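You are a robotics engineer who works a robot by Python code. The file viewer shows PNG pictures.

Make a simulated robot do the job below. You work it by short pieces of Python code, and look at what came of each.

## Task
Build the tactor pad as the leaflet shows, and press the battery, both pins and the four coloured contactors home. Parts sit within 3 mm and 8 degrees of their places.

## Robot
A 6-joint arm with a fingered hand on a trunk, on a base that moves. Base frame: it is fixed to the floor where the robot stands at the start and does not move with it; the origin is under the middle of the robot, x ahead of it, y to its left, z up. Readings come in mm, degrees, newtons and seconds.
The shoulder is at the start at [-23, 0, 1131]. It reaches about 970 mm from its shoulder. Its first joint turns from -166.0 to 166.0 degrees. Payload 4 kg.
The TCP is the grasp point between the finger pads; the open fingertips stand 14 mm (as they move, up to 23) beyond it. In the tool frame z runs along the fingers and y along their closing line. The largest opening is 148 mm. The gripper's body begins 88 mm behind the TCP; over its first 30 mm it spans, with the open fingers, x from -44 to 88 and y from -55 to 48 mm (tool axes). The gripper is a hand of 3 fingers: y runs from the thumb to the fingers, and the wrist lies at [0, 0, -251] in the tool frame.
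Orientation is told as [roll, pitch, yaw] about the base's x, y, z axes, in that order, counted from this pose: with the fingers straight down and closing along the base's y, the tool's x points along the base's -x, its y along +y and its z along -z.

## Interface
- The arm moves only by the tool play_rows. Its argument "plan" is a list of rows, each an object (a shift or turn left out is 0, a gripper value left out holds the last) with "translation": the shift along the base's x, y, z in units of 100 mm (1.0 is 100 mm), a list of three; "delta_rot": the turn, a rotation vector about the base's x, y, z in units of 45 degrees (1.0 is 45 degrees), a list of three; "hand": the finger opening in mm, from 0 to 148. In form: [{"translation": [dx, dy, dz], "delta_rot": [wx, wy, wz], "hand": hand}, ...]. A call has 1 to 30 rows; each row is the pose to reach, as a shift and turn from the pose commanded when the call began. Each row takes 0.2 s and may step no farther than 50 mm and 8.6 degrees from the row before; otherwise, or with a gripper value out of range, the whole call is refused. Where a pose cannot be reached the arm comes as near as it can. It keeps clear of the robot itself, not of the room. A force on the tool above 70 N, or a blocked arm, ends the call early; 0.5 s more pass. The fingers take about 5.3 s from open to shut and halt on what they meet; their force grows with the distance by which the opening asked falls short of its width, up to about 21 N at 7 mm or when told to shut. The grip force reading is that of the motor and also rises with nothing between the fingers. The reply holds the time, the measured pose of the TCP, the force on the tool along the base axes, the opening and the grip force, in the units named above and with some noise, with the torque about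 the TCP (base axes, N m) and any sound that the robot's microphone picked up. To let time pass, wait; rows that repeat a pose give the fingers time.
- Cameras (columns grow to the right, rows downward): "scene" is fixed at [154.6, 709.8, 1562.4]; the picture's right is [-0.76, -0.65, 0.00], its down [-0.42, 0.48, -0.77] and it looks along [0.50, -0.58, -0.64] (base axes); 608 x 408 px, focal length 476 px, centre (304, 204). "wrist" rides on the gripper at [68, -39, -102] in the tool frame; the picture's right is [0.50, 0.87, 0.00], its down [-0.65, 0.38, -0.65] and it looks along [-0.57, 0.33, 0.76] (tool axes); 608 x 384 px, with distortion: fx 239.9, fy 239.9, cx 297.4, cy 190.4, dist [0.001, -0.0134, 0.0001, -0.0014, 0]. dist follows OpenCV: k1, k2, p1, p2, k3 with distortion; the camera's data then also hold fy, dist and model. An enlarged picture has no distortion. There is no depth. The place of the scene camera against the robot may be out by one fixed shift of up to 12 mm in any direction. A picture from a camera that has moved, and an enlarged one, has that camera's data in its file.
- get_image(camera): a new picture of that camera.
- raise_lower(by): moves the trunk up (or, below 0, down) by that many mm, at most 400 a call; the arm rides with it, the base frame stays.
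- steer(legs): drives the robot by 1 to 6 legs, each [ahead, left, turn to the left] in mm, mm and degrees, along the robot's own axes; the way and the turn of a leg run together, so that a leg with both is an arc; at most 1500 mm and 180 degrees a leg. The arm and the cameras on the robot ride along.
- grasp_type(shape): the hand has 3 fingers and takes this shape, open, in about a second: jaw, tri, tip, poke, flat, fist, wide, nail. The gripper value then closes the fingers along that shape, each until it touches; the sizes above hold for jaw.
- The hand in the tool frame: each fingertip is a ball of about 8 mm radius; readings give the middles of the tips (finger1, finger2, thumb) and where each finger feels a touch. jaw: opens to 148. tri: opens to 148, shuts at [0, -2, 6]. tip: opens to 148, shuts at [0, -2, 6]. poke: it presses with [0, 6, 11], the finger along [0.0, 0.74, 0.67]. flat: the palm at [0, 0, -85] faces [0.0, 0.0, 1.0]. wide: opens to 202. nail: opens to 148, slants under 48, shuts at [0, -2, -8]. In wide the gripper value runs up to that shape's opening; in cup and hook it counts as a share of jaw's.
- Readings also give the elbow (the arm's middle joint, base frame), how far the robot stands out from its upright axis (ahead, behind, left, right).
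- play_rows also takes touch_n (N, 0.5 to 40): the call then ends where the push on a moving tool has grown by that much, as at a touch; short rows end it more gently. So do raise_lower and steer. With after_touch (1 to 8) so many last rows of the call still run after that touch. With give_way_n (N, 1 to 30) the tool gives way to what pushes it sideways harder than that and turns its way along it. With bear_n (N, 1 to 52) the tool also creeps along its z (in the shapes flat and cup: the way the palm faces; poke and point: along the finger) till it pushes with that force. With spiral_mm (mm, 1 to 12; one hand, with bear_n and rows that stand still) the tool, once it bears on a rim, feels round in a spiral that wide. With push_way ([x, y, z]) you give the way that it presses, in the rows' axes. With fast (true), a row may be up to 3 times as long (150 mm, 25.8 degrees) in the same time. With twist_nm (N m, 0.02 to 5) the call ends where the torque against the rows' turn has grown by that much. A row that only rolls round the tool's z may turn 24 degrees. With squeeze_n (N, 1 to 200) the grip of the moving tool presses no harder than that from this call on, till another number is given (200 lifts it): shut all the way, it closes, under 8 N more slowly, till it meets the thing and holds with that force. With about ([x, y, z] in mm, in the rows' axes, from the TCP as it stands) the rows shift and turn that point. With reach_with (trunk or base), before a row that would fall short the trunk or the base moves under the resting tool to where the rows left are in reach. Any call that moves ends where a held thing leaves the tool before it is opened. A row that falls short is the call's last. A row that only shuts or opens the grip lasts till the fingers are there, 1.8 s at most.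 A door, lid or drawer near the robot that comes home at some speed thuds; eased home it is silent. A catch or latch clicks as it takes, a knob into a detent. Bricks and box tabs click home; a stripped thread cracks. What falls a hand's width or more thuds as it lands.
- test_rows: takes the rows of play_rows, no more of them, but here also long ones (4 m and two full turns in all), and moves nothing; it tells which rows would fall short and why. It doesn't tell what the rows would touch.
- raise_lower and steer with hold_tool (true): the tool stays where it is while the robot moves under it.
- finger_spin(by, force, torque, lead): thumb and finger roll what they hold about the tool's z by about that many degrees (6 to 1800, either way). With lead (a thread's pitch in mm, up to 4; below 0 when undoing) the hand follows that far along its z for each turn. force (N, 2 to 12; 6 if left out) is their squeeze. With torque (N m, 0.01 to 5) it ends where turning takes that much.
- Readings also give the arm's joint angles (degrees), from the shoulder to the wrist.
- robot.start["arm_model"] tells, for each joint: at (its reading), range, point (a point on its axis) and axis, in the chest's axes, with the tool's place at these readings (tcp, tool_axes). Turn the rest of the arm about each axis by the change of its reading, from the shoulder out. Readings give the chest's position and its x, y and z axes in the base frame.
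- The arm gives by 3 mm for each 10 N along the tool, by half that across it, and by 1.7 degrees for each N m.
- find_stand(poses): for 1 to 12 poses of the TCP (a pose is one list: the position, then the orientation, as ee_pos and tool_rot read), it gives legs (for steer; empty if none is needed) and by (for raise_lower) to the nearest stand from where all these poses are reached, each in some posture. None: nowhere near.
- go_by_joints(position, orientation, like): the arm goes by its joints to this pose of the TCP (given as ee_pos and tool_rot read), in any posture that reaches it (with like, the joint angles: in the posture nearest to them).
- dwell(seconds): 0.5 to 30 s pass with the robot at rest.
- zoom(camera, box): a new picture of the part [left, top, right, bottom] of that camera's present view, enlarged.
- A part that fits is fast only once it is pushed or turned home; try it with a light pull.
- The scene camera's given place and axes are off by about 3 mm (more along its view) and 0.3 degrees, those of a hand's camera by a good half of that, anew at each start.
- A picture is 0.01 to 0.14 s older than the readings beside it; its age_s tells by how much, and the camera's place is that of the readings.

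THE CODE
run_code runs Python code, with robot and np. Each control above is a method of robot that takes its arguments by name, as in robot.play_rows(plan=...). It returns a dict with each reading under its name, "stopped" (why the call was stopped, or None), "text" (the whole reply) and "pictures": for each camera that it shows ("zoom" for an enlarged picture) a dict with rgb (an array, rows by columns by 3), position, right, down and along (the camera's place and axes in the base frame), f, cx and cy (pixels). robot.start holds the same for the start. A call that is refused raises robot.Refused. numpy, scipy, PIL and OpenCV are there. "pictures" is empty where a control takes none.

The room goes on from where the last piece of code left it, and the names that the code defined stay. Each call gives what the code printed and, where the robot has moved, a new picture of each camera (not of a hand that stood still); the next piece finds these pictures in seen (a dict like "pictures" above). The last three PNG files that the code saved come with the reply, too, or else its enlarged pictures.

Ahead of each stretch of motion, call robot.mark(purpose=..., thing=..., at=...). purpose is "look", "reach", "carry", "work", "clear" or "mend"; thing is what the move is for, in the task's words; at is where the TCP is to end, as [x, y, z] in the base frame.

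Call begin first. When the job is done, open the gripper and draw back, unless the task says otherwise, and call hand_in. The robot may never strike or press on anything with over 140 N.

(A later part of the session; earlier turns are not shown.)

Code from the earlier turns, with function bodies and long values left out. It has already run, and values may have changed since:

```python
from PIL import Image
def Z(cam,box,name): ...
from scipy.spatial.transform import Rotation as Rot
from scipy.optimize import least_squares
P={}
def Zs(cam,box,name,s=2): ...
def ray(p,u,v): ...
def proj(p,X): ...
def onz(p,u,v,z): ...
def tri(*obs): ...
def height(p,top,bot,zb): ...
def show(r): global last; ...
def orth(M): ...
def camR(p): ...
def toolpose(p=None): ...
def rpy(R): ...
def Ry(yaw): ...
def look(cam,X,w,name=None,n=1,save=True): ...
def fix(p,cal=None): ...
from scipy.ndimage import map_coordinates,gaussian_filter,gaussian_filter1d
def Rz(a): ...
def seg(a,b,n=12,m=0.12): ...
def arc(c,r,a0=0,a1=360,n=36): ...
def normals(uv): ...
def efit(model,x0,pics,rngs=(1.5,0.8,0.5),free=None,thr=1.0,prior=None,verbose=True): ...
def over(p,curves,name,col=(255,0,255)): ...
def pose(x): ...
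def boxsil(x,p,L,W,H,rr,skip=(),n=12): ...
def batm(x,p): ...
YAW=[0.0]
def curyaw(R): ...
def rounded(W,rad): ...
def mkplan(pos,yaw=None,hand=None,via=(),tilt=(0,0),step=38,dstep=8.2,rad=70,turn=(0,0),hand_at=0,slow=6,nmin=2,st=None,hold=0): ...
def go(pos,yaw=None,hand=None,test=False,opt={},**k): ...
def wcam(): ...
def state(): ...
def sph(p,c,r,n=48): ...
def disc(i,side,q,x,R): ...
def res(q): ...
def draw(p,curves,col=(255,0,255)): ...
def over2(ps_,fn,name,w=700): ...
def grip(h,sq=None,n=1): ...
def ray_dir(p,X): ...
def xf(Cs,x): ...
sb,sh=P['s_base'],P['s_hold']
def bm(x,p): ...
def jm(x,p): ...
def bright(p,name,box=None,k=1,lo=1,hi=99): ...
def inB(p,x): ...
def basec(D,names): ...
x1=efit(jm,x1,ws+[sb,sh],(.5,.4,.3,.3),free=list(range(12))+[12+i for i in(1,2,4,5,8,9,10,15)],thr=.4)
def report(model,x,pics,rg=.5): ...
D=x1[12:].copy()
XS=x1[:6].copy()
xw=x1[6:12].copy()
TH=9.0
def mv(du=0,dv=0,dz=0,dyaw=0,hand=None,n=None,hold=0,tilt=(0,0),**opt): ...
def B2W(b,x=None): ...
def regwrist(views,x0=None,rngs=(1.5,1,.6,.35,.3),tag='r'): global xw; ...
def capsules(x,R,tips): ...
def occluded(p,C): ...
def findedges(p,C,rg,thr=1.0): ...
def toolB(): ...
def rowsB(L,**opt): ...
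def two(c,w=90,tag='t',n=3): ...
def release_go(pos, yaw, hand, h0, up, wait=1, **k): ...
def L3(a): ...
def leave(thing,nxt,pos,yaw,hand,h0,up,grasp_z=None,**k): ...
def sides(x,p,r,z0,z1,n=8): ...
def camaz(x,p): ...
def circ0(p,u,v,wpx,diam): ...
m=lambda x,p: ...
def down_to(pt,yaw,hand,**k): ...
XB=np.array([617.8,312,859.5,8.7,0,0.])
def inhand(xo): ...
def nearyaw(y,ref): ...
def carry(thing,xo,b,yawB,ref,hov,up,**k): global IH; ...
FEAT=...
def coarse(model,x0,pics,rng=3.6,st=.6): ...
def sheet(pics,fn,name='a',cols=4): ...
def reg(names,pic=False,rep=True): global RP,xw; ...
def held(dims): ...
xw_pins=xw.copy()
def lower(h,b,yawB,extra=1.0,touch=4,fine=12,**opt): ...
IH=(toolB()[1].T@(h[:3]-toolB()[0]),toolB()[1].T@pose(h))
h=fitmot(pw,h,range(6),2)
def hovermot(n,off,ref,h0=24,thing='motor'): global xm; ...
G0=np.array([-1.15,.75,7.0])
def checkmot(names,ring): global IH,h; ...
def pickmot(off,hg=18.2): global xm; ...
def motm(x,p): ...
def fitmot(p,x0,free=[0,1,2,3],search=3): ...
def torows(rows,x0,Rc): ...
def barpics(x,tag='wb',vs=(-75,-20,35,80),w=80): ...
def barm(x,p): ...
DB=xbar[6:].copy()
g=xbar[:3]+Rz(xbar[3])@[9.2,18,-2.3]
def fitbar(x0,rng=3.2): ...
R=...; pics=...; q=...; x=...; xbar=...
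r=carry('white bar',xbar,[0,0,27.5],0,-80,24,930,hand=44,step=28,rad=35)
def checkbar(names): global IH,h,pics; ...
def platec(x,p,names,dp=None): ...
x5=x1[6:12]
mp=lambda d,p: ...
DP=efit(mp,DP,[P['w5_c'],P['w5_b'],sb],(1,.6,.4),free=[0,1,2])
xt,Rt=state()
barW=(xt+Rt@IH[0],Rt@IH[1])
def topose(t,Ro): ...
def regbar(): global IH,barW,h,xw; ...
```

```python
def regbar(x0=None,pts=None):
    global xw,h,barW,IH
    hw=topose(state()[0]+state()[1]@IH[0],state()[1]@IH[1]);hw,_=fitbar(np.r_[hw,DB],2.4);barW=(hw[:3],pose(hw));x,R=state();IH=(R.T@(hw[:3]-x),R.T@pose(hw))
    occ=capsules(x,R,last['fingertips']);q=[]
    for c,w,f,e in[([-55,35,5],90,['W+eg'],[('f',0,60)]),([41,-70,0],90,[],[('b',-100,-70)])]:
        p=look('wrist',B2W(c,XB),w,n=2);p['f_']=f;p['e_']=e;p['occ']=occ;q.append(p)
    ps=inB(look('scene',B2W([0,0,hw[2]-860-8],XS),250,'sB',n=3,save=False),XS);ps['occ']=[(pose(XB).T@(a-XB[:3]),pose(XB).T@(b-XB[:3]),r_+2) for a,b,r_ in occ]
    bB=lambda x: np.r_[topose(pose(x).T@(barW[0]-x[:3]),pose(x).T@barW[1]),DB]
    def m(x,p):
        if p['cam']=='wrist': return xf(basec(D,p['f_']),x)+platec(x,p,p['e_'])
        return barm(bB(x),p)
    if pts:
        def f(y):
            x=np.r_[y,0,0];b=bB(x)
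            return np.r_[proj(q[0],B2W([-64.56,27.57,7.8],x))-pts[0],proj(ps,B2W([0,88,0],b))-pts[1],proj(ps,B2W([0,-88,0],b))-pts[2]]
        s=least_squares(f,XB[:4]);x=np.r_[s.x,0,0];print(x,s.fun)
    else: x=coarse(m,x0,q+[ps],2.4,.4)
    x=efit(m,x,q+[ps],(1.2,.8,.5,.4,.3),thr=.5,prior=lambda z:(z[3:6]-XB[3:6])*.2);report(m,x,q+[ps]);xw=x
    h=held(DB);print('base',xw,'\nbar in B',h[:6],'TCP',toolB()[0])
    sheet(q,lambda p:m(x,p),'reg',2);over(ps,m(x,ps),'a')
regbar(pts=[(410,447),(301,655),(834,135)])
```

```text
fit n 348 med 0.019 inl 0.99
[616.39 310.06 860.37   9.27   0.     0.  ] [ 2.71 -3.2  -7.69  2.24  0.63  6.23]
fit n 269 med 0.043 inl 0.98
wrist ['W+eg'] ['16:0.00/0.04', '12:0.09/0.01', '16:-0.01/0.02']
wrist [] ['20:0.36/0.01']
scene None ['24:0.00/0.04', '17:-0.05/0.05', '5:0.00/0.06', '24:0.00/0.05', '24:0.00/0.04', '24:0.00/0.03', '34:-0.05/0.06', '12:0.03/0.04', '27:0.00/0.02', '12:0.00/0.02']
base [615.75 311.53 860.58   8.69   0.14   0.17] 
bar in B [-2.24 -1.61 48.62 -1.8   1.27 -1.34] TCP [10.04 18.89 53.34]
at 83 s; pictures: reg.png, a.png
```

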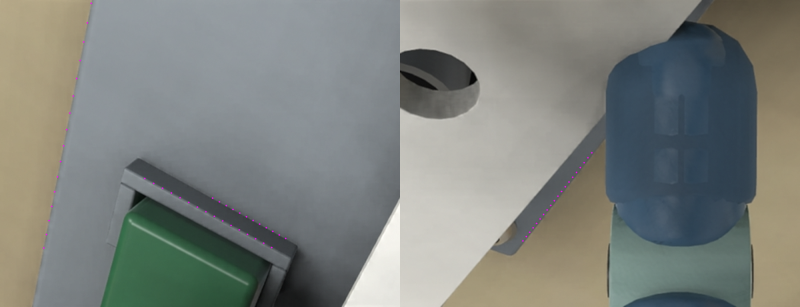

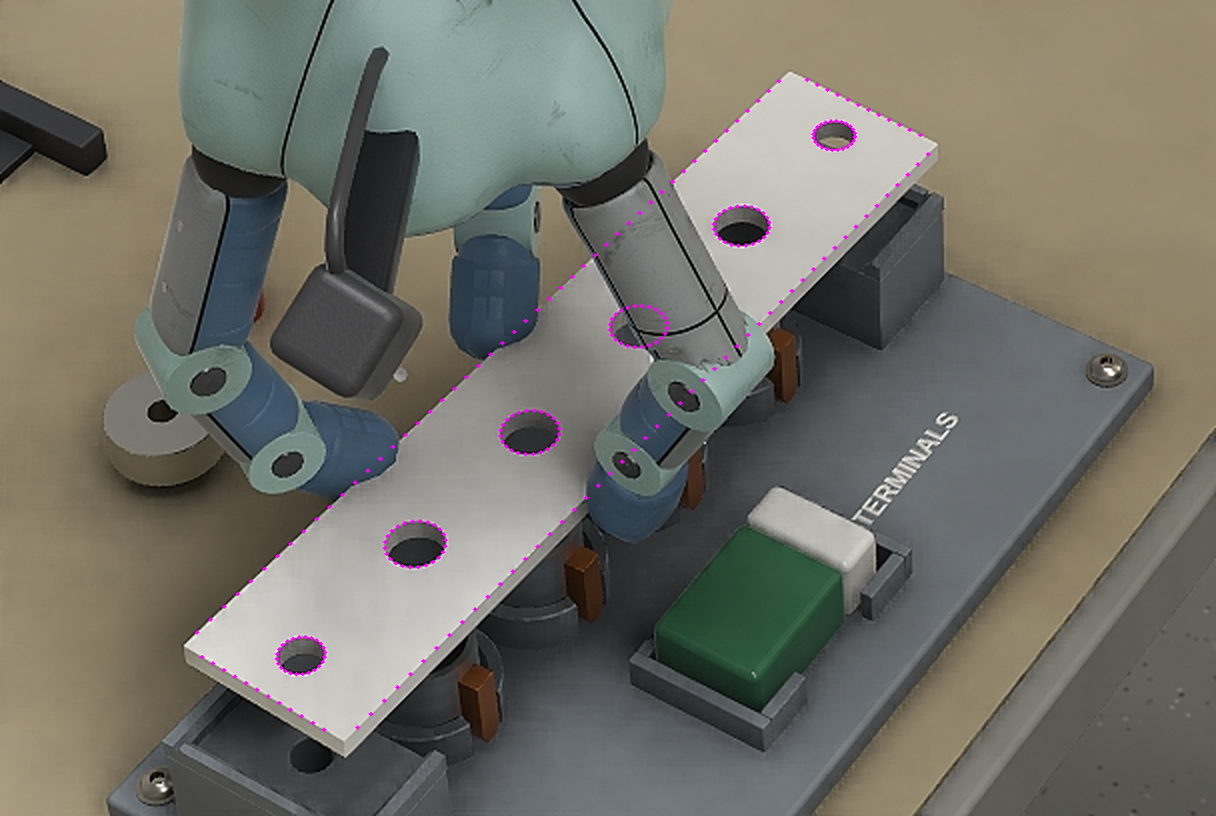

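```python
def place6(h,goal,n,first=.6,then=(),hand=None,**opt):
    t,R=toolB();dR=pose(np.array(goal,float))@pose(h).T;w=Rot.from_matrix(dR).as_rotvec(degrees=True)
    d=np.array(goal[:3],float)-(t+dR@(h[:3]-t));rows=[];print('shift',d,'turn',w)
    for k in range(1,n+1):
        f=min(1,k/n/first);rows.append((np.r_[d[:2]*f,d[2]*k/n],w*f))
    rows+=[(d-[0,0,z],w) for z in then]
    plan=[dict(translation=[float(a) for a in Rz(TH)@a_/100],delta_rot=[float(a) for a in Rz(TH)@b_/45]) for a_,b_ in rows]
    r=show(robot.play_rows(plan=plan,**opt));YAW[0]=curyaw(state()[1]);return r
r=place6(h,[0,0,33.5,0,0,0],5,touch_n=4)
regbar(x0=xw)
```

```text
shift [  1.69   2.09 -15.86] turn [-1.29  1.32  1.8 ]
time: 84.7 | ee_pos: [626.3, 331.9, 898.0] | tool_rot: [-1.2, -1.8, -79.3] | force: [-0.1, -1.2, -0.2] | ft_torque: [0.0, -0.03, 0.0] | grip_width: 48.8 | finger_force: 12.0 | shape: jaw | fingertips: [[21.6, 14.7, 4.0], [-20.8, 13.2, 4.7], [-0.3, -37.2, 5.7]] | touch: [[20.6, 8.2, 3.9], [-20.5, 8.1, 4.6], [0.5, -32.5, 6.2]] | joint angles: [-31.0, 25.6, 0.0, 118.5, -9.3, 31.7, 28.3] | joints allow a turn about the tool's z of: [140.0, -200.0] | robot x, y, heading: [280.7, 121.4, -0.1]
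fit n 344 med 0.021 inl 1.0
fit n 202 med 0.159 inl 0.53
wrist ['W+eg'] ['16:-0.01/0.06', '12:-0.02/0.02', '13:0.03/0.20']
wrist [] ['16:-0.40/0.05']
scene None ['17:0.00/0.31', '15:0.05/0.31', '7:0.05/0.30', '21:-0.25/0.33', '24:-0.07/0.30', '17:0.05/0.31', '18:0.00/0.29', '12:0.00/0.11', '27:0.15/0.30', '12:-0.02/0.05']
base [614.58 309.7  858.12   8.23  -0.07   0.56] 
bar in B [ 3.11  0.35 35.06  1.04  0.22 -0.78] TCP [14.44 21.32 39.26]
at 85 s; pictures: scene, wrist, reg.png, a.png
```

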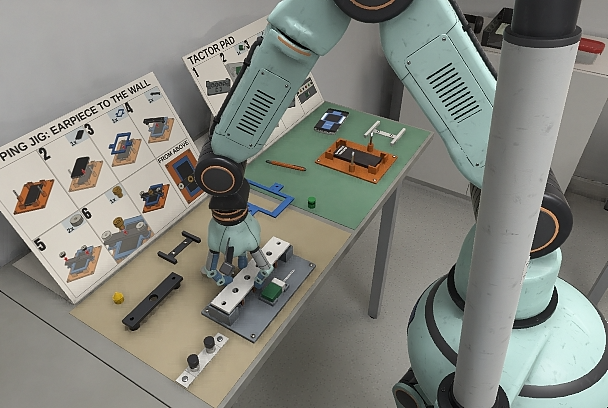

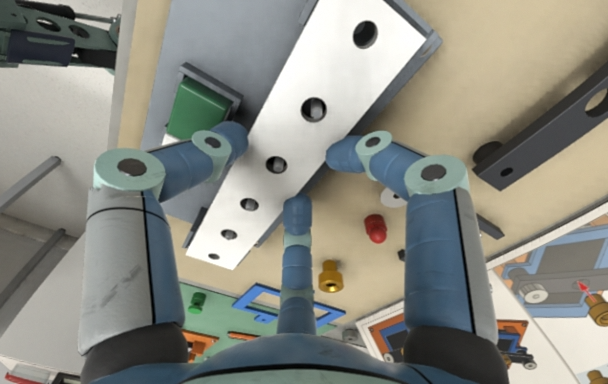

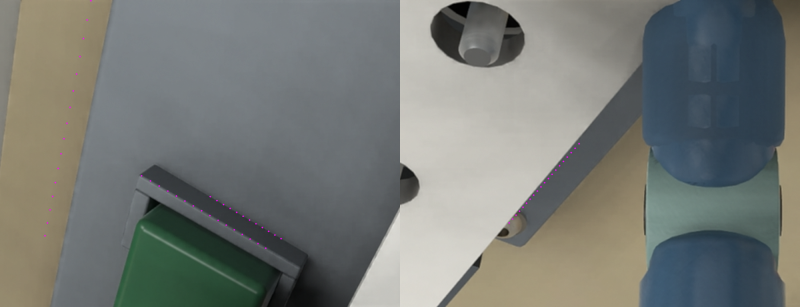

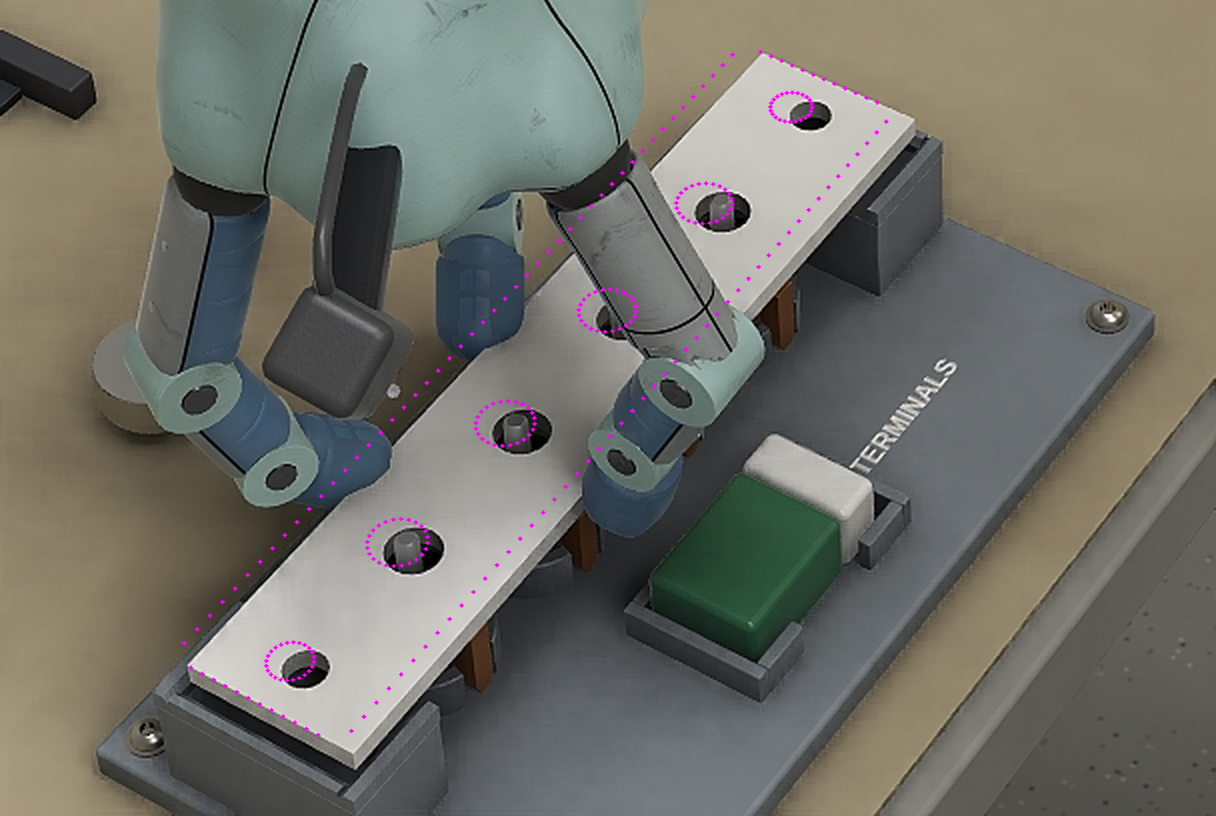

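```python
regbar(pts=[(108+2.5*138,2.5*177),(305,668),(810,115)])
ims=[np.array(Image.open('a.png'))[::2,::2]];Image.fromarray(ims[0]).save('a.png')
```

```text
fit n 344 med 0.02 inl 1.0
[618.5  310.76 859.23   8.88   0.     0.  ] [ 0.83 -1.02 -2.17  0.62  0.17  2.18]
fit n 271 med 0.049 inl 0.93
wrist ['W+eg'] ['16:-0.00/0.04', '12:0.09/0.01', '16:-0.01/0.02']
wrist [] ['20:0.35/0.01']
scene None ['24:-0.05/0.07', '21:0.00/0.06', '0:0.00/0.00', '24:0.00/0.05', '24:-0.02/0.05', '24:0.00/0.04', '34:-0.05/0.03', '12:0.00/0.04', '29:0.00/0.04', '12:0.00/0.03']
base [618.3  311.26 859.46   8.76   0.14   0.13] 
bar in B [-0.52 -0.56 33.69  0.51  0.07 -0.31] TCP [11.04 20.31 37.74]
at 85 s; pictures: reg.png, a.png
```

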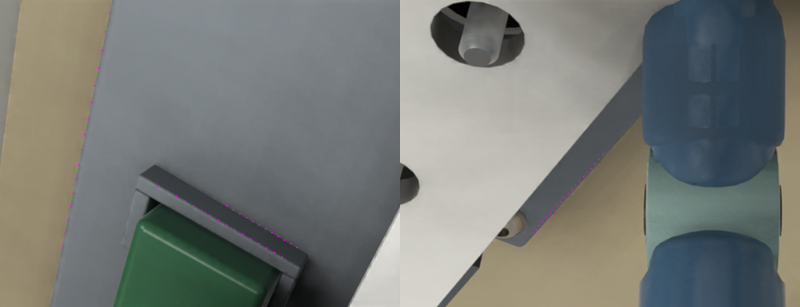

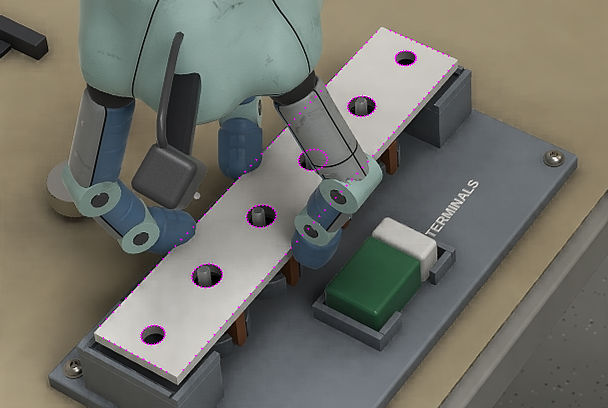

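```python
r=place6(h,[-.1,0,32.2,0.05,0,0],2,first=.5,then=(1.5,3,4.3,5.5,6.5),touch_n=4)
def coarse2(model,x0,pics,rng=3.6,st=.6):
    G=[]
    for p in pics:
        im=np.log(20+gaussian_filter(p['big'].astype(np.float32),(2.5,2.5,0)));gy,gx=np.gradient(im,axis=(0,1));Cs=model(x0,p)
        n=np.vstack([normals(proj(p,C)) for C in Cs]);C=np.vstack(Cs);ok=~occluded(p,C)
        J=np.stack([(np.vstack(model(x0+np.eye(len(x0))[i]*.01,p))-C).mean(0)/.01 for i in range(3)]);G.append((gx,gy,C[ok],n[ok],J))
    a=np.arange(-rng,rng+.01,st);d=np.stack(np.meshgrid(a,a,a,indexing='ij'),-1).reshape(-1,3);s=np.zeros(len(d))
    for p,(gx,gy,C,n,J) in zip(pics,G):
        if not len(C): continue
        uv=proj(p,C[None]+(d@J)[:,None]).round().astype(int);H,W=gx.shape[:2];ok=(uv[...,0]>=0)&(uv[...,0]<W)&(uv[...,1]>=0)&(uv[...,1]<H)
        u,v=uv[...,0].clip(0,W-1),uv[...,1].clip(0,H-1)
        s+=(np.sqrt(np.linalg.norm(gx[v,u]*n[None,:,:1]+gy[v,u]*n[None,:,1:],axis=2))*ok).sum(1)
    x=np.array(x0,float);x[:3]+=d[s.argmax()];return x
coarse=coarse2
regbar(x0=XB+[-.5,-.6,.3,0,0,0])
```

```text
shift [ 0.6   0.47 -1.58] turn [-0.07  0.31 -0.46]
time: 86.7 | ee_pos: [627.4, 331.9, 890.8] | tool_rot: [-1.9, -1.6, -79.9] | force: [0.1, -0.1, 1.5] | ft_torque: [-0.01, 0.0, 0.01] | grip_width: 48.8 | finger_force: 11.8 | shape: jaw | fingertips: [[21.6, 14.7, 4.0], [-20.8, 13.2, 4.7], [-0.3, -37.2, 5.7]] | touch: [[20.8, 8.8, 4.5], [-20.8, 7.8, 4.9], [-0.5, -31.0, 6.2]] | joint angles: [-30.8, 26.8, 0.0, 117.9, -8.5, 31.7, 27.9] | joints allow a turn about the tool's z of: [140.0, -200.0] | robot x, y, heading: [280.7, 121.4, -0.1] | stopped in row 7: the force on the tool changed by as much as was asked; the commanded pose now lies on the row's line, as far along as the tool got
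fit n 319 med 0.019 inl 0.99
fit n 273 med 0.046 inl 0.91
wrist ['W+eg'] ['16:-0.03/0.03', '12:0.09/0.01', '16:-0.02/0.03']
wrist [] ['20:0.23/0.02']
scene None ['24:-0.05/0.05', '24:0.00/0.13', '0:0.00/0.00', '23:0.00/0.10', '23:0.00/0.08', '24:-0.05/0.02', '33:-0.05/0.03', '12:0.03/0.03', '31:0.00/0.03', '12:0.00/0.02']
base [618.84 311.99 860.88   8.85   0.18   0.07] 
bar in B [-0.37  0.53 27.39 -0.04 -0.06  0.16] TCP [11.47 21.32 30.98]
at 87 s; pictures: scene, wrist, reg.png, a.png
```

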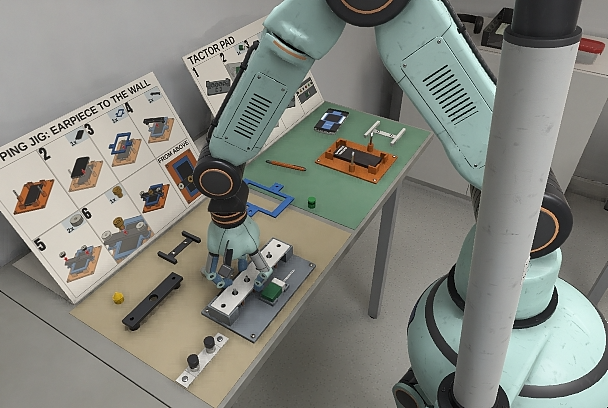

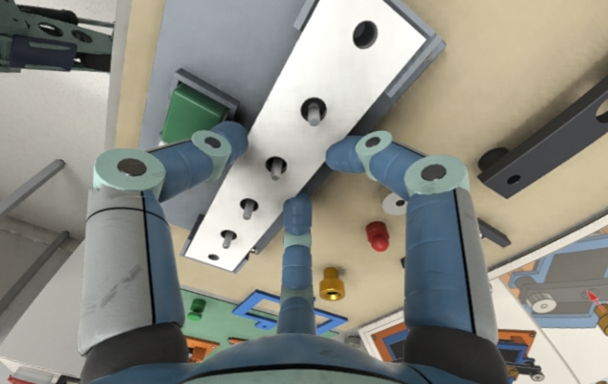

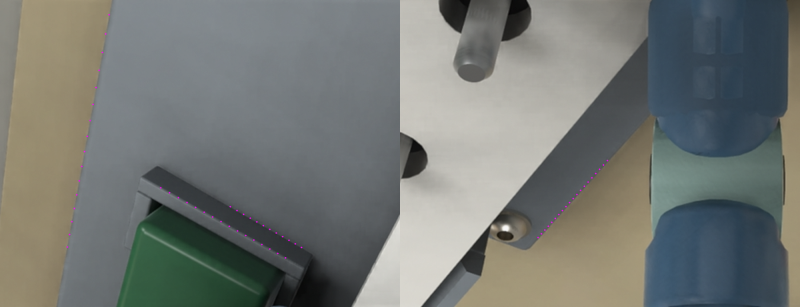

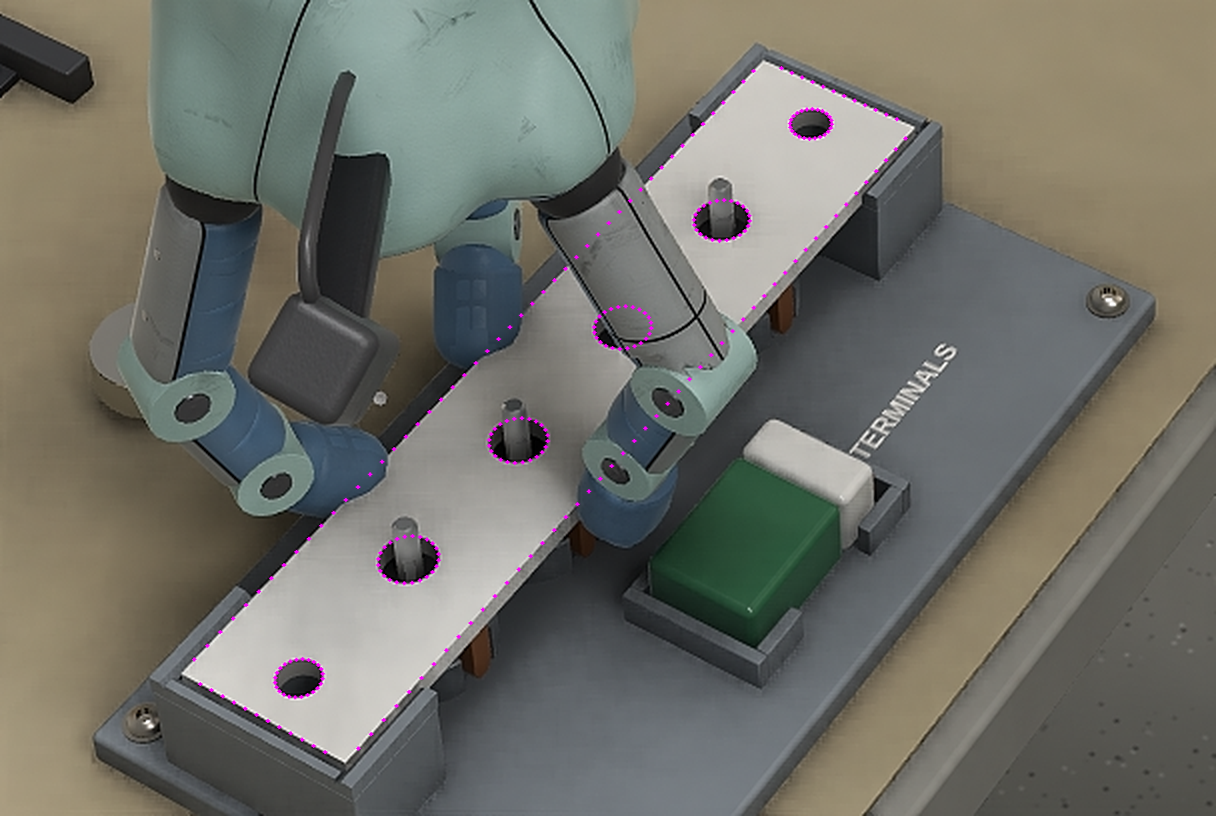

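```python
pps=inB(look('scene',[565,483,875],130,'s_pins',n=3,save=False),XS);ppw=inB(P['w_pins'],xw_pins)
Image.fromarray(pps['big']).save('a.png');Image.fromarray(ppw['big']).save('b.png')
```

```text
at 87 s; pictures: a.png, b.png
```

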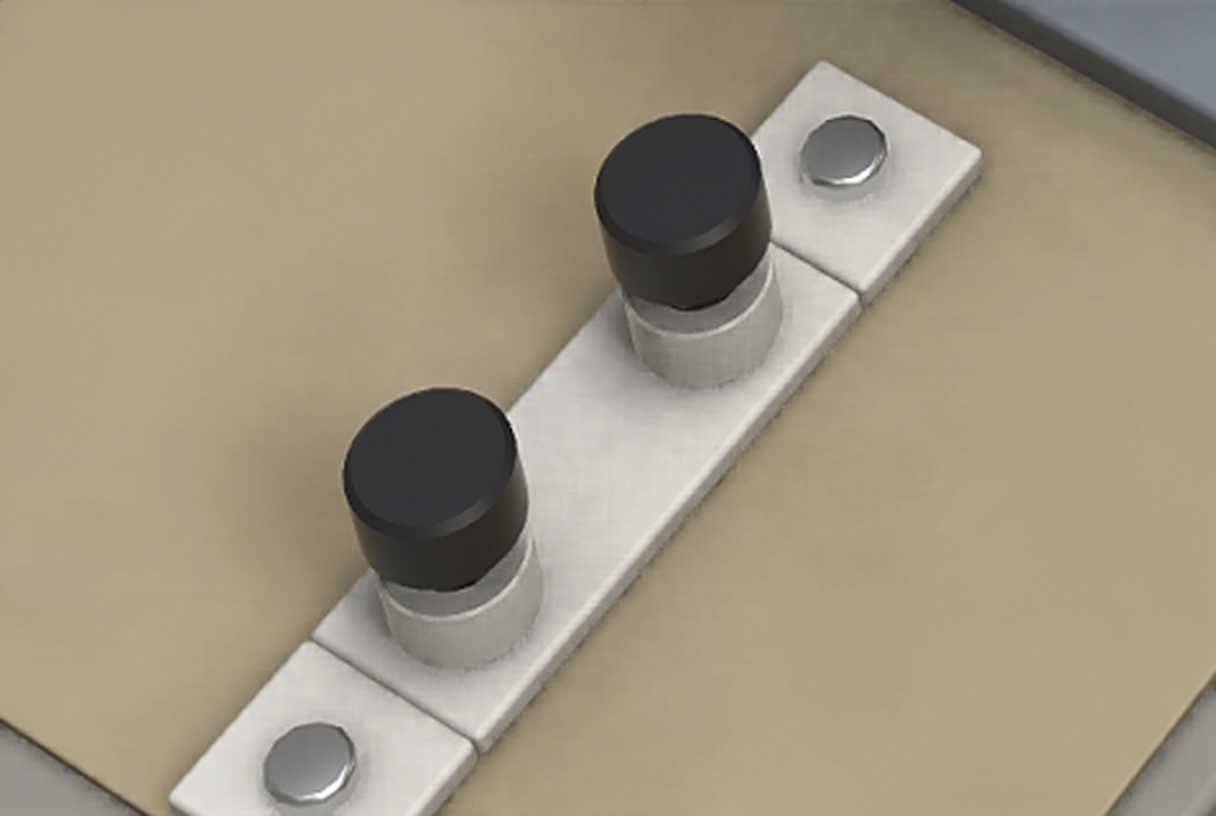

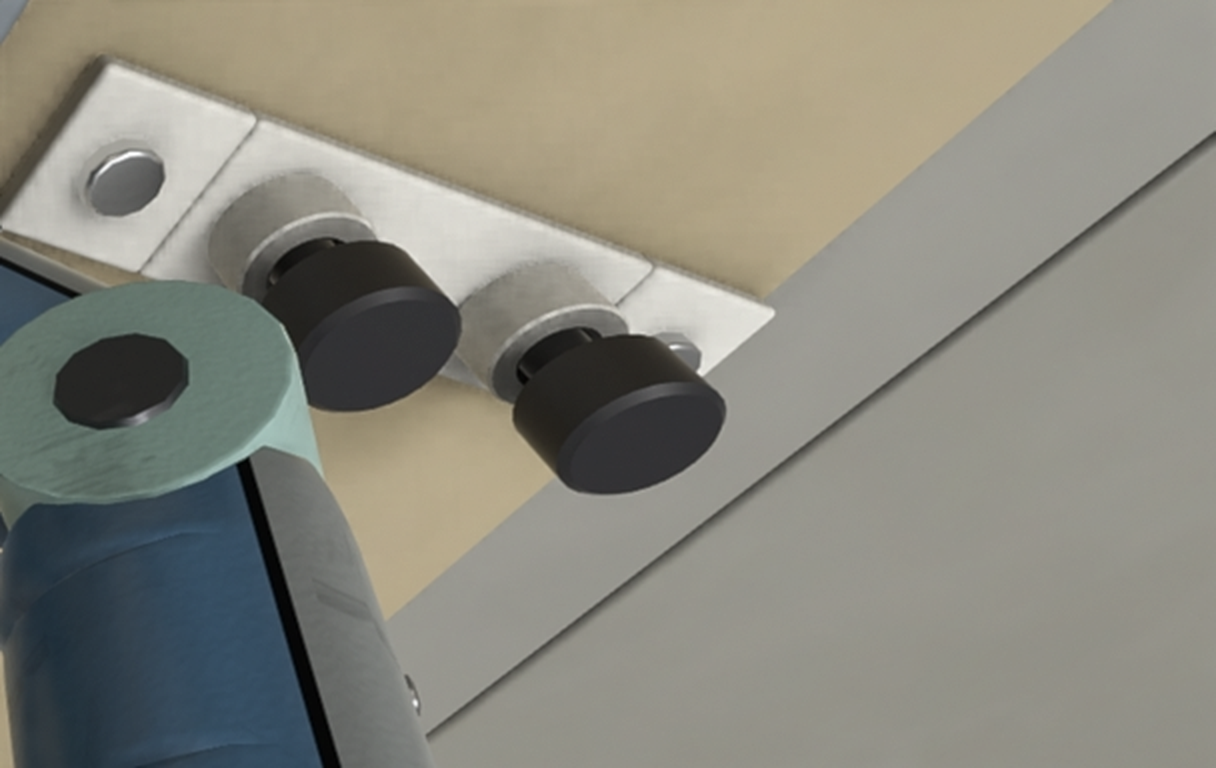

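```python
a=tri((pps,678,179),(ppw,380,352));b=tri((pps,430,458),(ppw,640,442));print(a,b)
DN=np.array([8.97,8,1,12,3.95,30])
def pinm(x,p):
    d=x[6:];a=camaz(x,p)
    o=[arc([0,0,0],d[1],a+125,a+235,16),arc([0,0,-d[2]],d[0],a-115,a+115,26),arc([0,0,-d[3]],d[0],a-85,a-32,10),arc([0,0,-d[3]],d[0],a+32,a+85,10)]+sides(x,p,d[0],-d[3],-d[2])
    if SHANK[0]: o+=sides(x,p,d[4],-SHANK[0],-20.5,12)
    return xf(o,x)
SHANK=[0];PIN=[]
for c in(a[0],b[0]):
    x=efit(pinm,np.r_[c,0,0,0,DN],[pps,ppw],(1,.7,.4,.3),free=[0,1,2,6,7,9]);print(x);PIN.append(x)
t=B2W(PIN[1][:3],XB)
r=leave('white bar','pin',t+[0,0,26],-81,28,68,935,t[2]+3,rad=40,hand_at=26,step=24)
p=look('wrist',t-[0,0,6],75,'wN',n=3,save=False);p['occ']=capsules(*state(),last['fingertips'])
xn=np.r_[t,0,0,0,DN];xn=coarse(pinm,xn,[p],4.2,.6);xn=efit(pinm,xn,[p],(.8,.5,.3,.25),free=[0,1,2,7,8,9],thr=.5);print(xn)
over2([p],lambda q:pinm(xn,q),'a',700)
```

```text
(array([-23.33, 155.02,  23.62]), [0.1, 0.1]) (array([-22.97, 194.88,  23.27]), [0.08, 0.08])
fit n 143 med 0.064 inl 0.92
[-23.04 155.07  23.68   0.     0.     0.     8.97   8.26   1.    10.42   3.95  30.  ]
fit n 153 med 0.053 inl 0.95
[-23.   195.09  23.66   0.     0.     0.     8.98   8.26   1.    10.32   3.95  30.  ]
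time: 87.6 | ee_pos: [627.9, 332.2, 890.4] | tool_rot: [-1.9, -1.6, -79.9] | force: [0.7, 1.0, 0.5] | mean force: [1.02, -0.12, 0.84] | ft_torque: [-0.05, 0.0, -0.01] | grip_width: 68.6 | finger_force: 0.1 | shape: jaw | fingertips: [[36.1, 21.0, 4.8], [-35.8, 20.7, 5.9], [0.1, -42.3, 6.0]] | touch: [-, -, [5.2, -46.1, 15.1]] | joint angles: [-30.8, 26.8, 0.0, 117.8, -8.5, 31.7, 27.9] | joints allow a turn about the tool's z of: [140.0, -200.0] | robot x, y, heading: [280.7, 121.4, -0.1]
time: 90.4 | ee_pos: [564.7, 499.7, 908.3] | tool_rot: [0.0, -0.2, -80.8] | force: [0.3, -0.7, -0.4] | ft_torque: [0.01, 0.01, 0.03] | grip_width: 28.9 | finger_force: 0.1 | shape: jaw | fingertips: [[17.5, 11.9, 5.8], [-18.3, 11.2, 5.5], [0.3, -21.8, 6.6]] | joint angles: [-51.6, 31.4, 0.0, 107.0, -9.6, 37.5, 49.9] | joints allow a turn about the tool's z of: [120.0, -220.0] | robot x, y, heading: [280.7, 121.4, -0.1]
TCP [565.23 500.41 909.21] [ -0.01  -0.1  -80.87] err [-0.32 -0.96  0.05]
fit n 77 med 0.028 inl 1.0
[566.18 500.51 882.22   0.     0.     0.     8.97   9.54  -1.25   8.39   3.95  30.  ]
at 90 s; pictures: scene, wrist, a.png
```

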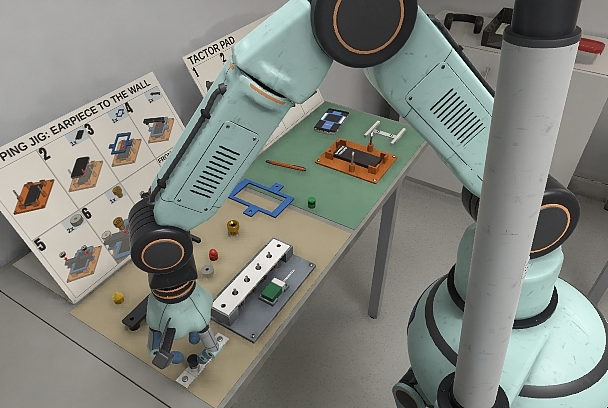

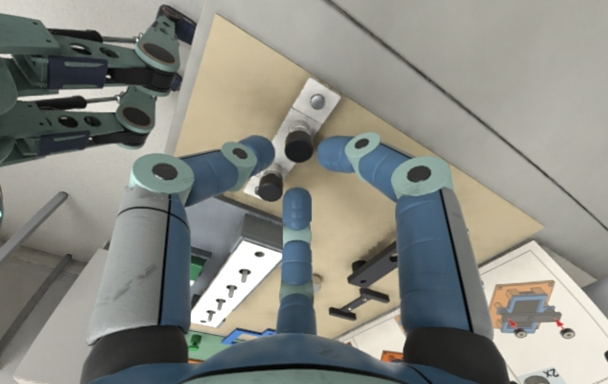

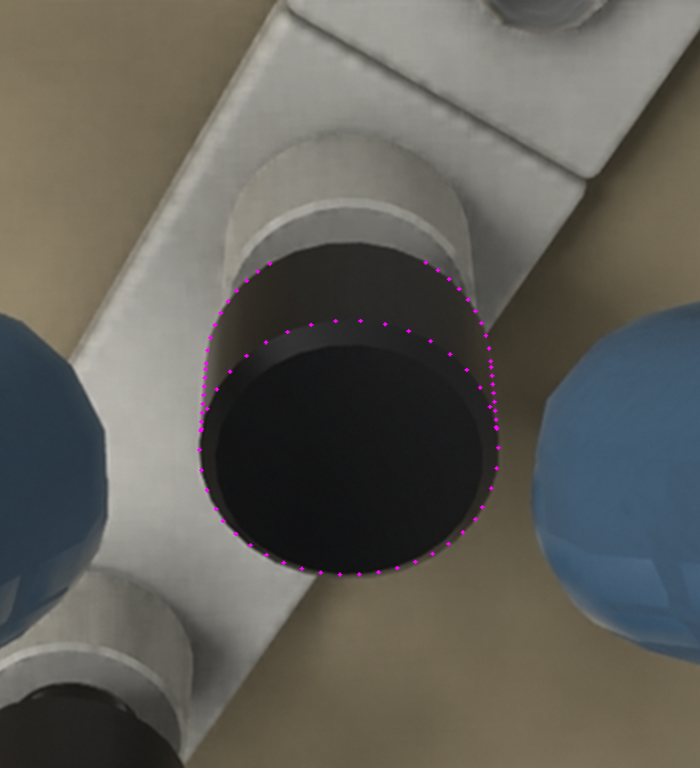

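```python
DN=np.array([8.97,8,1.4,11,3.95,30])
def pinm(x,p):
    d=x[6:];a=camaz(x,p)
    o=[arc([0,0,-d[2]],d[0],a+70,a+290,36),arc([0,0,-d[3]],d[0],a-85,a-32,10),arc([0,0,-d[3]],d[0],a+32,a+85,10)]+sides(x,p,d[0],-d[3],-d[2])
    if SHANK[0]: o+=sides(x,p,d[4],-SHANK[0],-21.5,12)
    return xf(o,x)
def fitobj(model,x0,w=75,dz=0,free=[0,1,2],rng=3,thr=.5,prior=None):
    global pl
    p=look('wrist',x0[:3]+[0,0,dz],w,'wO',n=3,save=False);p['occ']=capsules(*state(),last['fingertips']);pl=p
    x=coarse(model,x0,[p],rng,.5);x=efit(model,x,[p],(.8,.5),free=[0,1,2],thr=thr,verbose=False);x=efit(model,x,[p],(.5,.3,.25),free=free,thr=thr,prior=prior)
    t,R=state();print(x[:6],'from tips',R.T@(x[:3]-t)-G0);return x
def pickpin():
    global xn
    r=down_to(xn[:3]-[0,0,3.3],YAW[0],24)
    x,R=state();xn[:3]=x+R@(G0+[0,0,-3.3]);xn=fitobj(pinm,xn,dz=-6)
    assert np.linalg.norm(R.T@(xn[:3]-x)-G0-[0,0,-3.3])<1.8
    r=grip(0,14,n=2);xn=fitobj(pinm,xn,dz=-6,rng=1.5)
    over2([pl],lambda q:pinm(xn,q),'a',700)
    assert r['finger_force']>3 and 9<r['grip_width']<20
xn=np.r_[566.18,500.51,883.47+1.4,0,0,0,DN];xn=fitobj(pinm,xn,dz=-6,rng=.5)
pickpin()
r=carry('pin',xn,[0,88,38.4],None,-81,27,945,rad=30,step=25)
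assert r
p=look('wrist',state()[0]-[0,0,18],90,'b',n=3)
```

```text
fit n 72 med 0.025 inl 1.0
[566.16 500.55 884.89   0.     0.     0.  ] from tips [ 1.18  0.2  17.32]
time: 91.3 | ee_pos: [563.4, 499.2, 886.7] | tool_rot: [0.0, -0.3, -81.4] | force: [0.2, -1.3, -0.4] | ft_torque: [0.01, 0.03, 0.02] | grip_width: 23.6 | finger_force: 0.0 | shape: jaw | fingertips: [[12.8, 8.6, 3.5], [-13.3, 7.5, 4.4], [-0.2, -17.8, 4.4]] | touch: [[7.4, 3.7, 4.4], [-8.4, 2.5, 5.2], -] | joint angles: [-51.5, 33.9, 0.0, 107.0, -10.1, 35.1, 51.0] | joints allow a turn about the tool's z of: [120.0, -220.0] | robot x, y, heading: [280.7, 121.4, -0.1]
TCP [564.66 501.37 888.4 ] [  0.08  -0.04 -81.54] err [-0.58 -0.2  -0.19]
fit n 21 med 0.047 inl 0.95
[563.74 500.15 885.3    0.     0.     0.  ] from tips [-0.02 -1.88 -3.9 ]
Traceback (most recent call last):
  File "code66", line 22, in <module>
    pickpin()
    ~~~~~~~^^
  File "code66", line 17, in pickpin
    assert np.linalg.norm(R.T@(xn[:3]-x)-G0-[0,0,-3.3])<1.8
           ^^^^^^^^^^^^^^^^^^^^^^^^^^^^^^^^^^^^^^^^^^^^^^^^
AssertionError
at 92 s; pictures: scene, wrist, 1028_zoom.png, 1029_zoom.png, 1030_zoom.png
```

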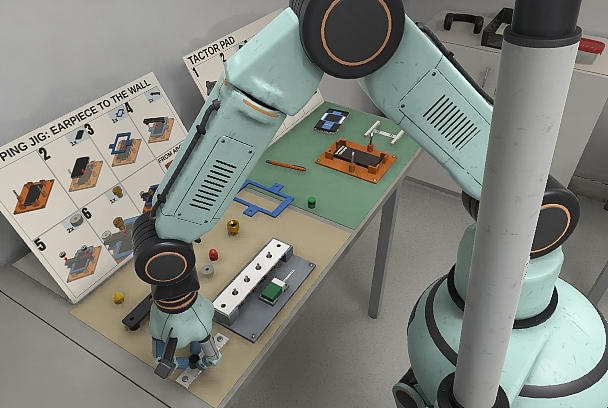

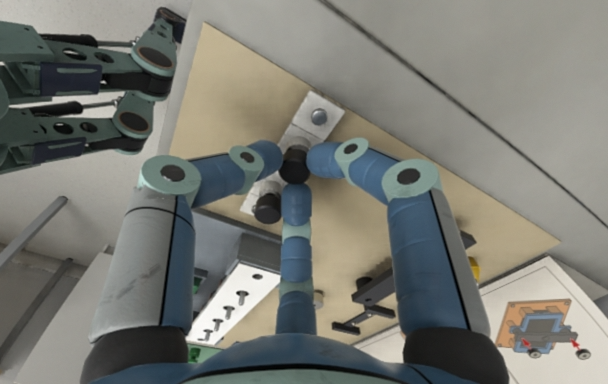

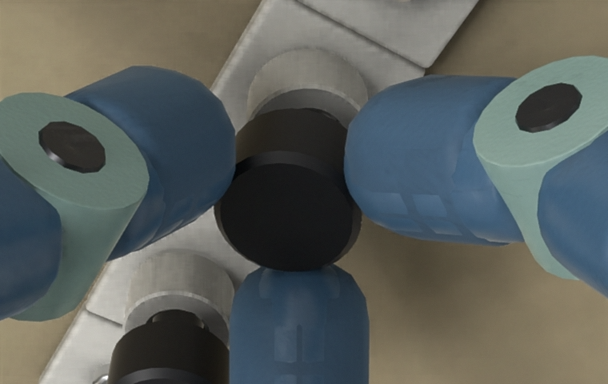

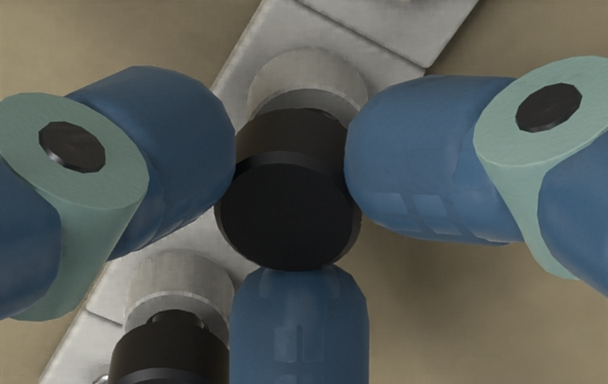

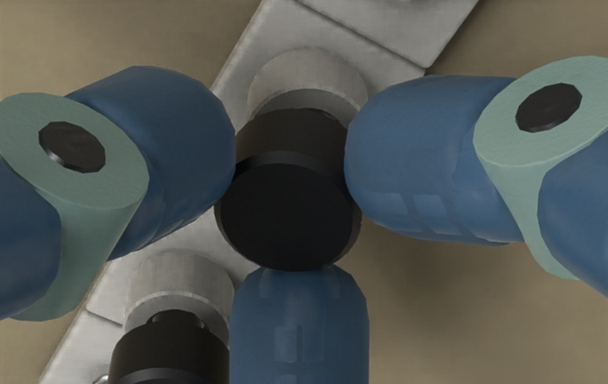

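```python
r=rowsB([(-.8,0,-.7,0,0)]*3,squeeze_n=14)
def pinm(x,p):
    d=x[6:];a=camaz(x,p)
    o=[arc([0,0,-d[2]],d[0],a+70,a+290,44),arc([0,0,-d[2]],d[0],a-45,a+45,16),arc([0,0,-d[3]],d[0],a-85,a-22,12),arc([0,0,-d[3]],d[0],a+22,a+85,12)]+sides(x,p,d[0],-d[3],-d[2])
    if SHANK[0]: o+=sides(x,p,d[4],-SHANK[0],-19,12)
    return xf(o,x)
xn=fitobj(pinm,xn,dz=-6,rng=2)
over2([pl],lambda q:pinm(xn,q),'a',700)
```

```text
time: 92.6 | ee_pos: [564.2, 500.0, 887.3] | tool_rot: [0.0, -0.3, -81.3] | force: [1.1, 0.7, 0.0] | mean force: [0.59, -0.43, 0.88] | ft_torque: [0.01, -0.03, 0.0] | grip_width: 14.5 | finger_force: 13.8 | shape: jaw | fingertips: [[12.4, 6.7, 5.7], [-11.9, 7.2, 6.1], [0.1, -13.8, 5.3]] | touch: [[7.7, 5.6, 5.3], [-8.0, 4.3, 6.2], [0.0, -8.2, 4.7]] | joint angles: [-51.6, 33.9, 0.0, 107.0, -10.2, 35.0, 51.1] | joints allow a turn about the tool's z of: [120.0, -220.0] | robot x, y, heading: [280.7, 121.4, -0.1]
TCP B [-25.02 195.39  26.1 ] [  0.05  -0.3  -90.28]
fit n 23 med 0.033 inl 1.0
[564.64 500.59 885.78   0.     0.     0.  ] from tips [ 0.54 -0.28 -5.14]
at 93 s; pictures: scene, wrist, a.png
```

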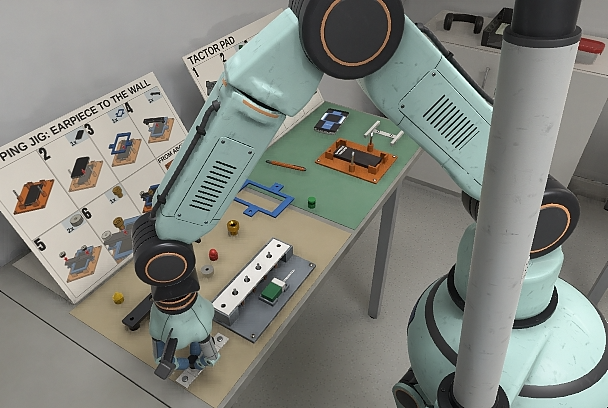

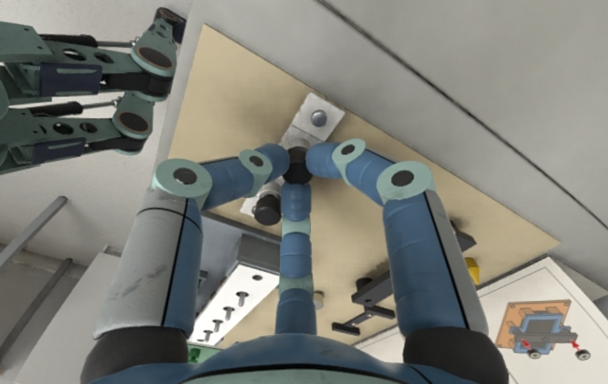

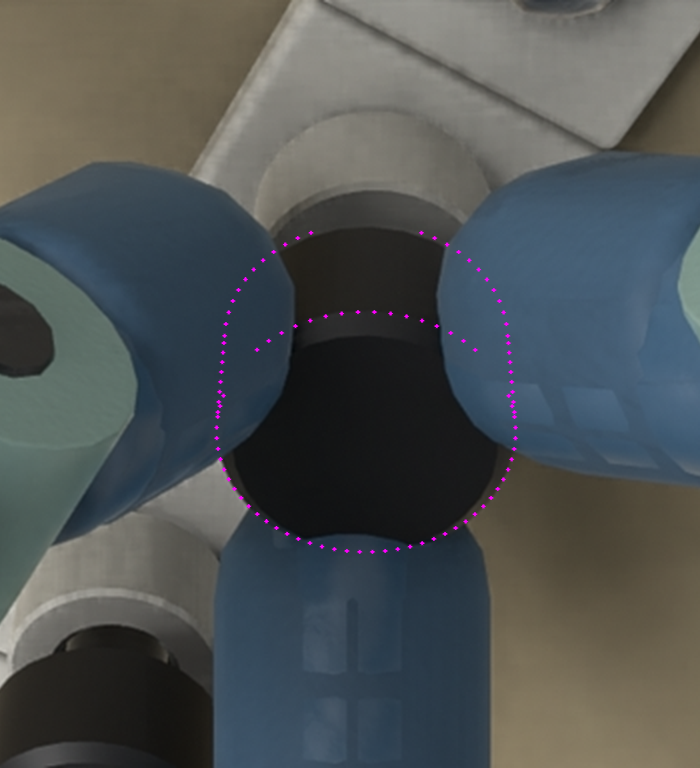

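```python
r=carry('pin',xn,[0,88,38.4],None,-81,27,945,rad=30,step=25)
assert r
BARB=np.r_[-.3,.5,27.4,0,0,0,DB]
def regb(vs,extra=(),w=50):
    # register the hand camera on the bar's holes (bar pose in the base known)
    global xw
    occ=capsules(*state(),last['fingertips']);x,R=state();occ.append((x+R@[0,0,0],x+R@[0,0,HELDLEN[0]],HELDLEN[1]));pics=[]
    for v in vs:
        p=look('wrist',B2W([0,v,27.4],XB),70,n=2);p['occ']=occ;p['v_']=v;pics.append(p)
    for f in extra:
        p=look('wrist',B2W(FEAT[f][0],XB),FEAT[f][1],n=2);p['f_']=[f];p['occ']=occ;pics.append(p)
    def m(x,p):
        if 'v_' not in p: return xf(basec(D,p['f_']),x)
        v=p['v_'];c=p.setdefault('_cb',pose(x).T@(p['position']-x[:3]));a=np.degrees(np.arctan2(c[1]-v,c[0]));o=[]
        if v not in FILLED: o+=[arc([0,v,0],DB[3],0,345,24) if abs(v)>80 else arc([0,v,0],DB[4],a-140,a+140,24)]
        for s in(-1,1):
            if not 0<c[0]*s-20<40: o.append(seg([s*20,max(v-17,-76),0],[s*20,min(v+17,76),0],12,0))
        return xf(xf(o,BARB),x)
    x=coarse(m,XB,pics,4.2,.6);x=efit(m,x,pics,(1,.7,.5,.35,.3),thr=1,prior=lambda z:(z[3:6]-XB[3:6])*.3);xw=x
    t,R=toolB();print('base',x,'TCP in B',t,rpy(R));sheet(pics,lambda p:m(x,p),'reg',cols=min(4,len(pics)))
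FILLED=set();HELDLEN=[34,9.5]
ps=inB(look('scene',B2W([0,-20,25],XS),200,'sB',n=3,save=False),XS);xw=XB.copy();ps['occ']=[(a,b,r_+4) for a,b,r_ in capsules(*toolB(),last['fingertips'])]+[(toolB()[0]+[0,0,90],toolB()[0]+[0,0,300],62)]
BARB=efit(barm,BARB,[ps],(.8,.5,.4),free=[0,1,3],thr=2);print(BARB[:4])
regb([-54,-18,18,54,88],['S+f'])
h=held(DN);pw,ps=two(h[:3]-[0,0,18],80);print(h[:6])
over2([pw,ps],lambda q:pinm(h,q)+xf([arc([0,0,-30],4,0,340,18)],h),'a',640)
```

```text
time: 94.8 | ee_pos: [603.1, 396.6, 925.7] | tool_rot: [0.0, 0.0, -80.9] | force: [1.4, 0.2, -0.4] | ft_torque: [0.0, -0.01, 0.01] | grip_width: 14.4 | finger_force: 13.9 | shape: jaw | fingertips: [[12.4, 6.7, 5.7], [-11.9, 7.2, 6.1], [0.1, -13.8, 5.3]] | touch: [[8.2, 4.8, 5.2], [-8.6, 4.0, 6.0], [-0.3, -8.1, 5.1]] | joint angles: [-39.4, 23.6, 0.0, 116.2, -8.0, 34.9, 36.7] | joints allow a turn about the tool's z of: [130.0, -210.0] | robot x, y, heading: [280.7, 121.4, -0.1]
TCP [604.13 397.46 925.87] [ -0.04   0.09 -80.97] err [ 0.2  -2.05 -0.89]
fit n 152 med 0.04 inl 0.98
[-0.48  0.51 27.4   0.  ]
fit n 123 med 0.026 inl 1.0
base [619.37 310.82 859.17   8.7    0.03   0.06] TCP in B [-2.03 88.   66.63] [  0.02   0.05 -89.66]
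[-1.55 87.4  64.77 -8.24  0.16 -0.01]
at 95 s; pictures: scene, wrist, reg.png, a.png
```

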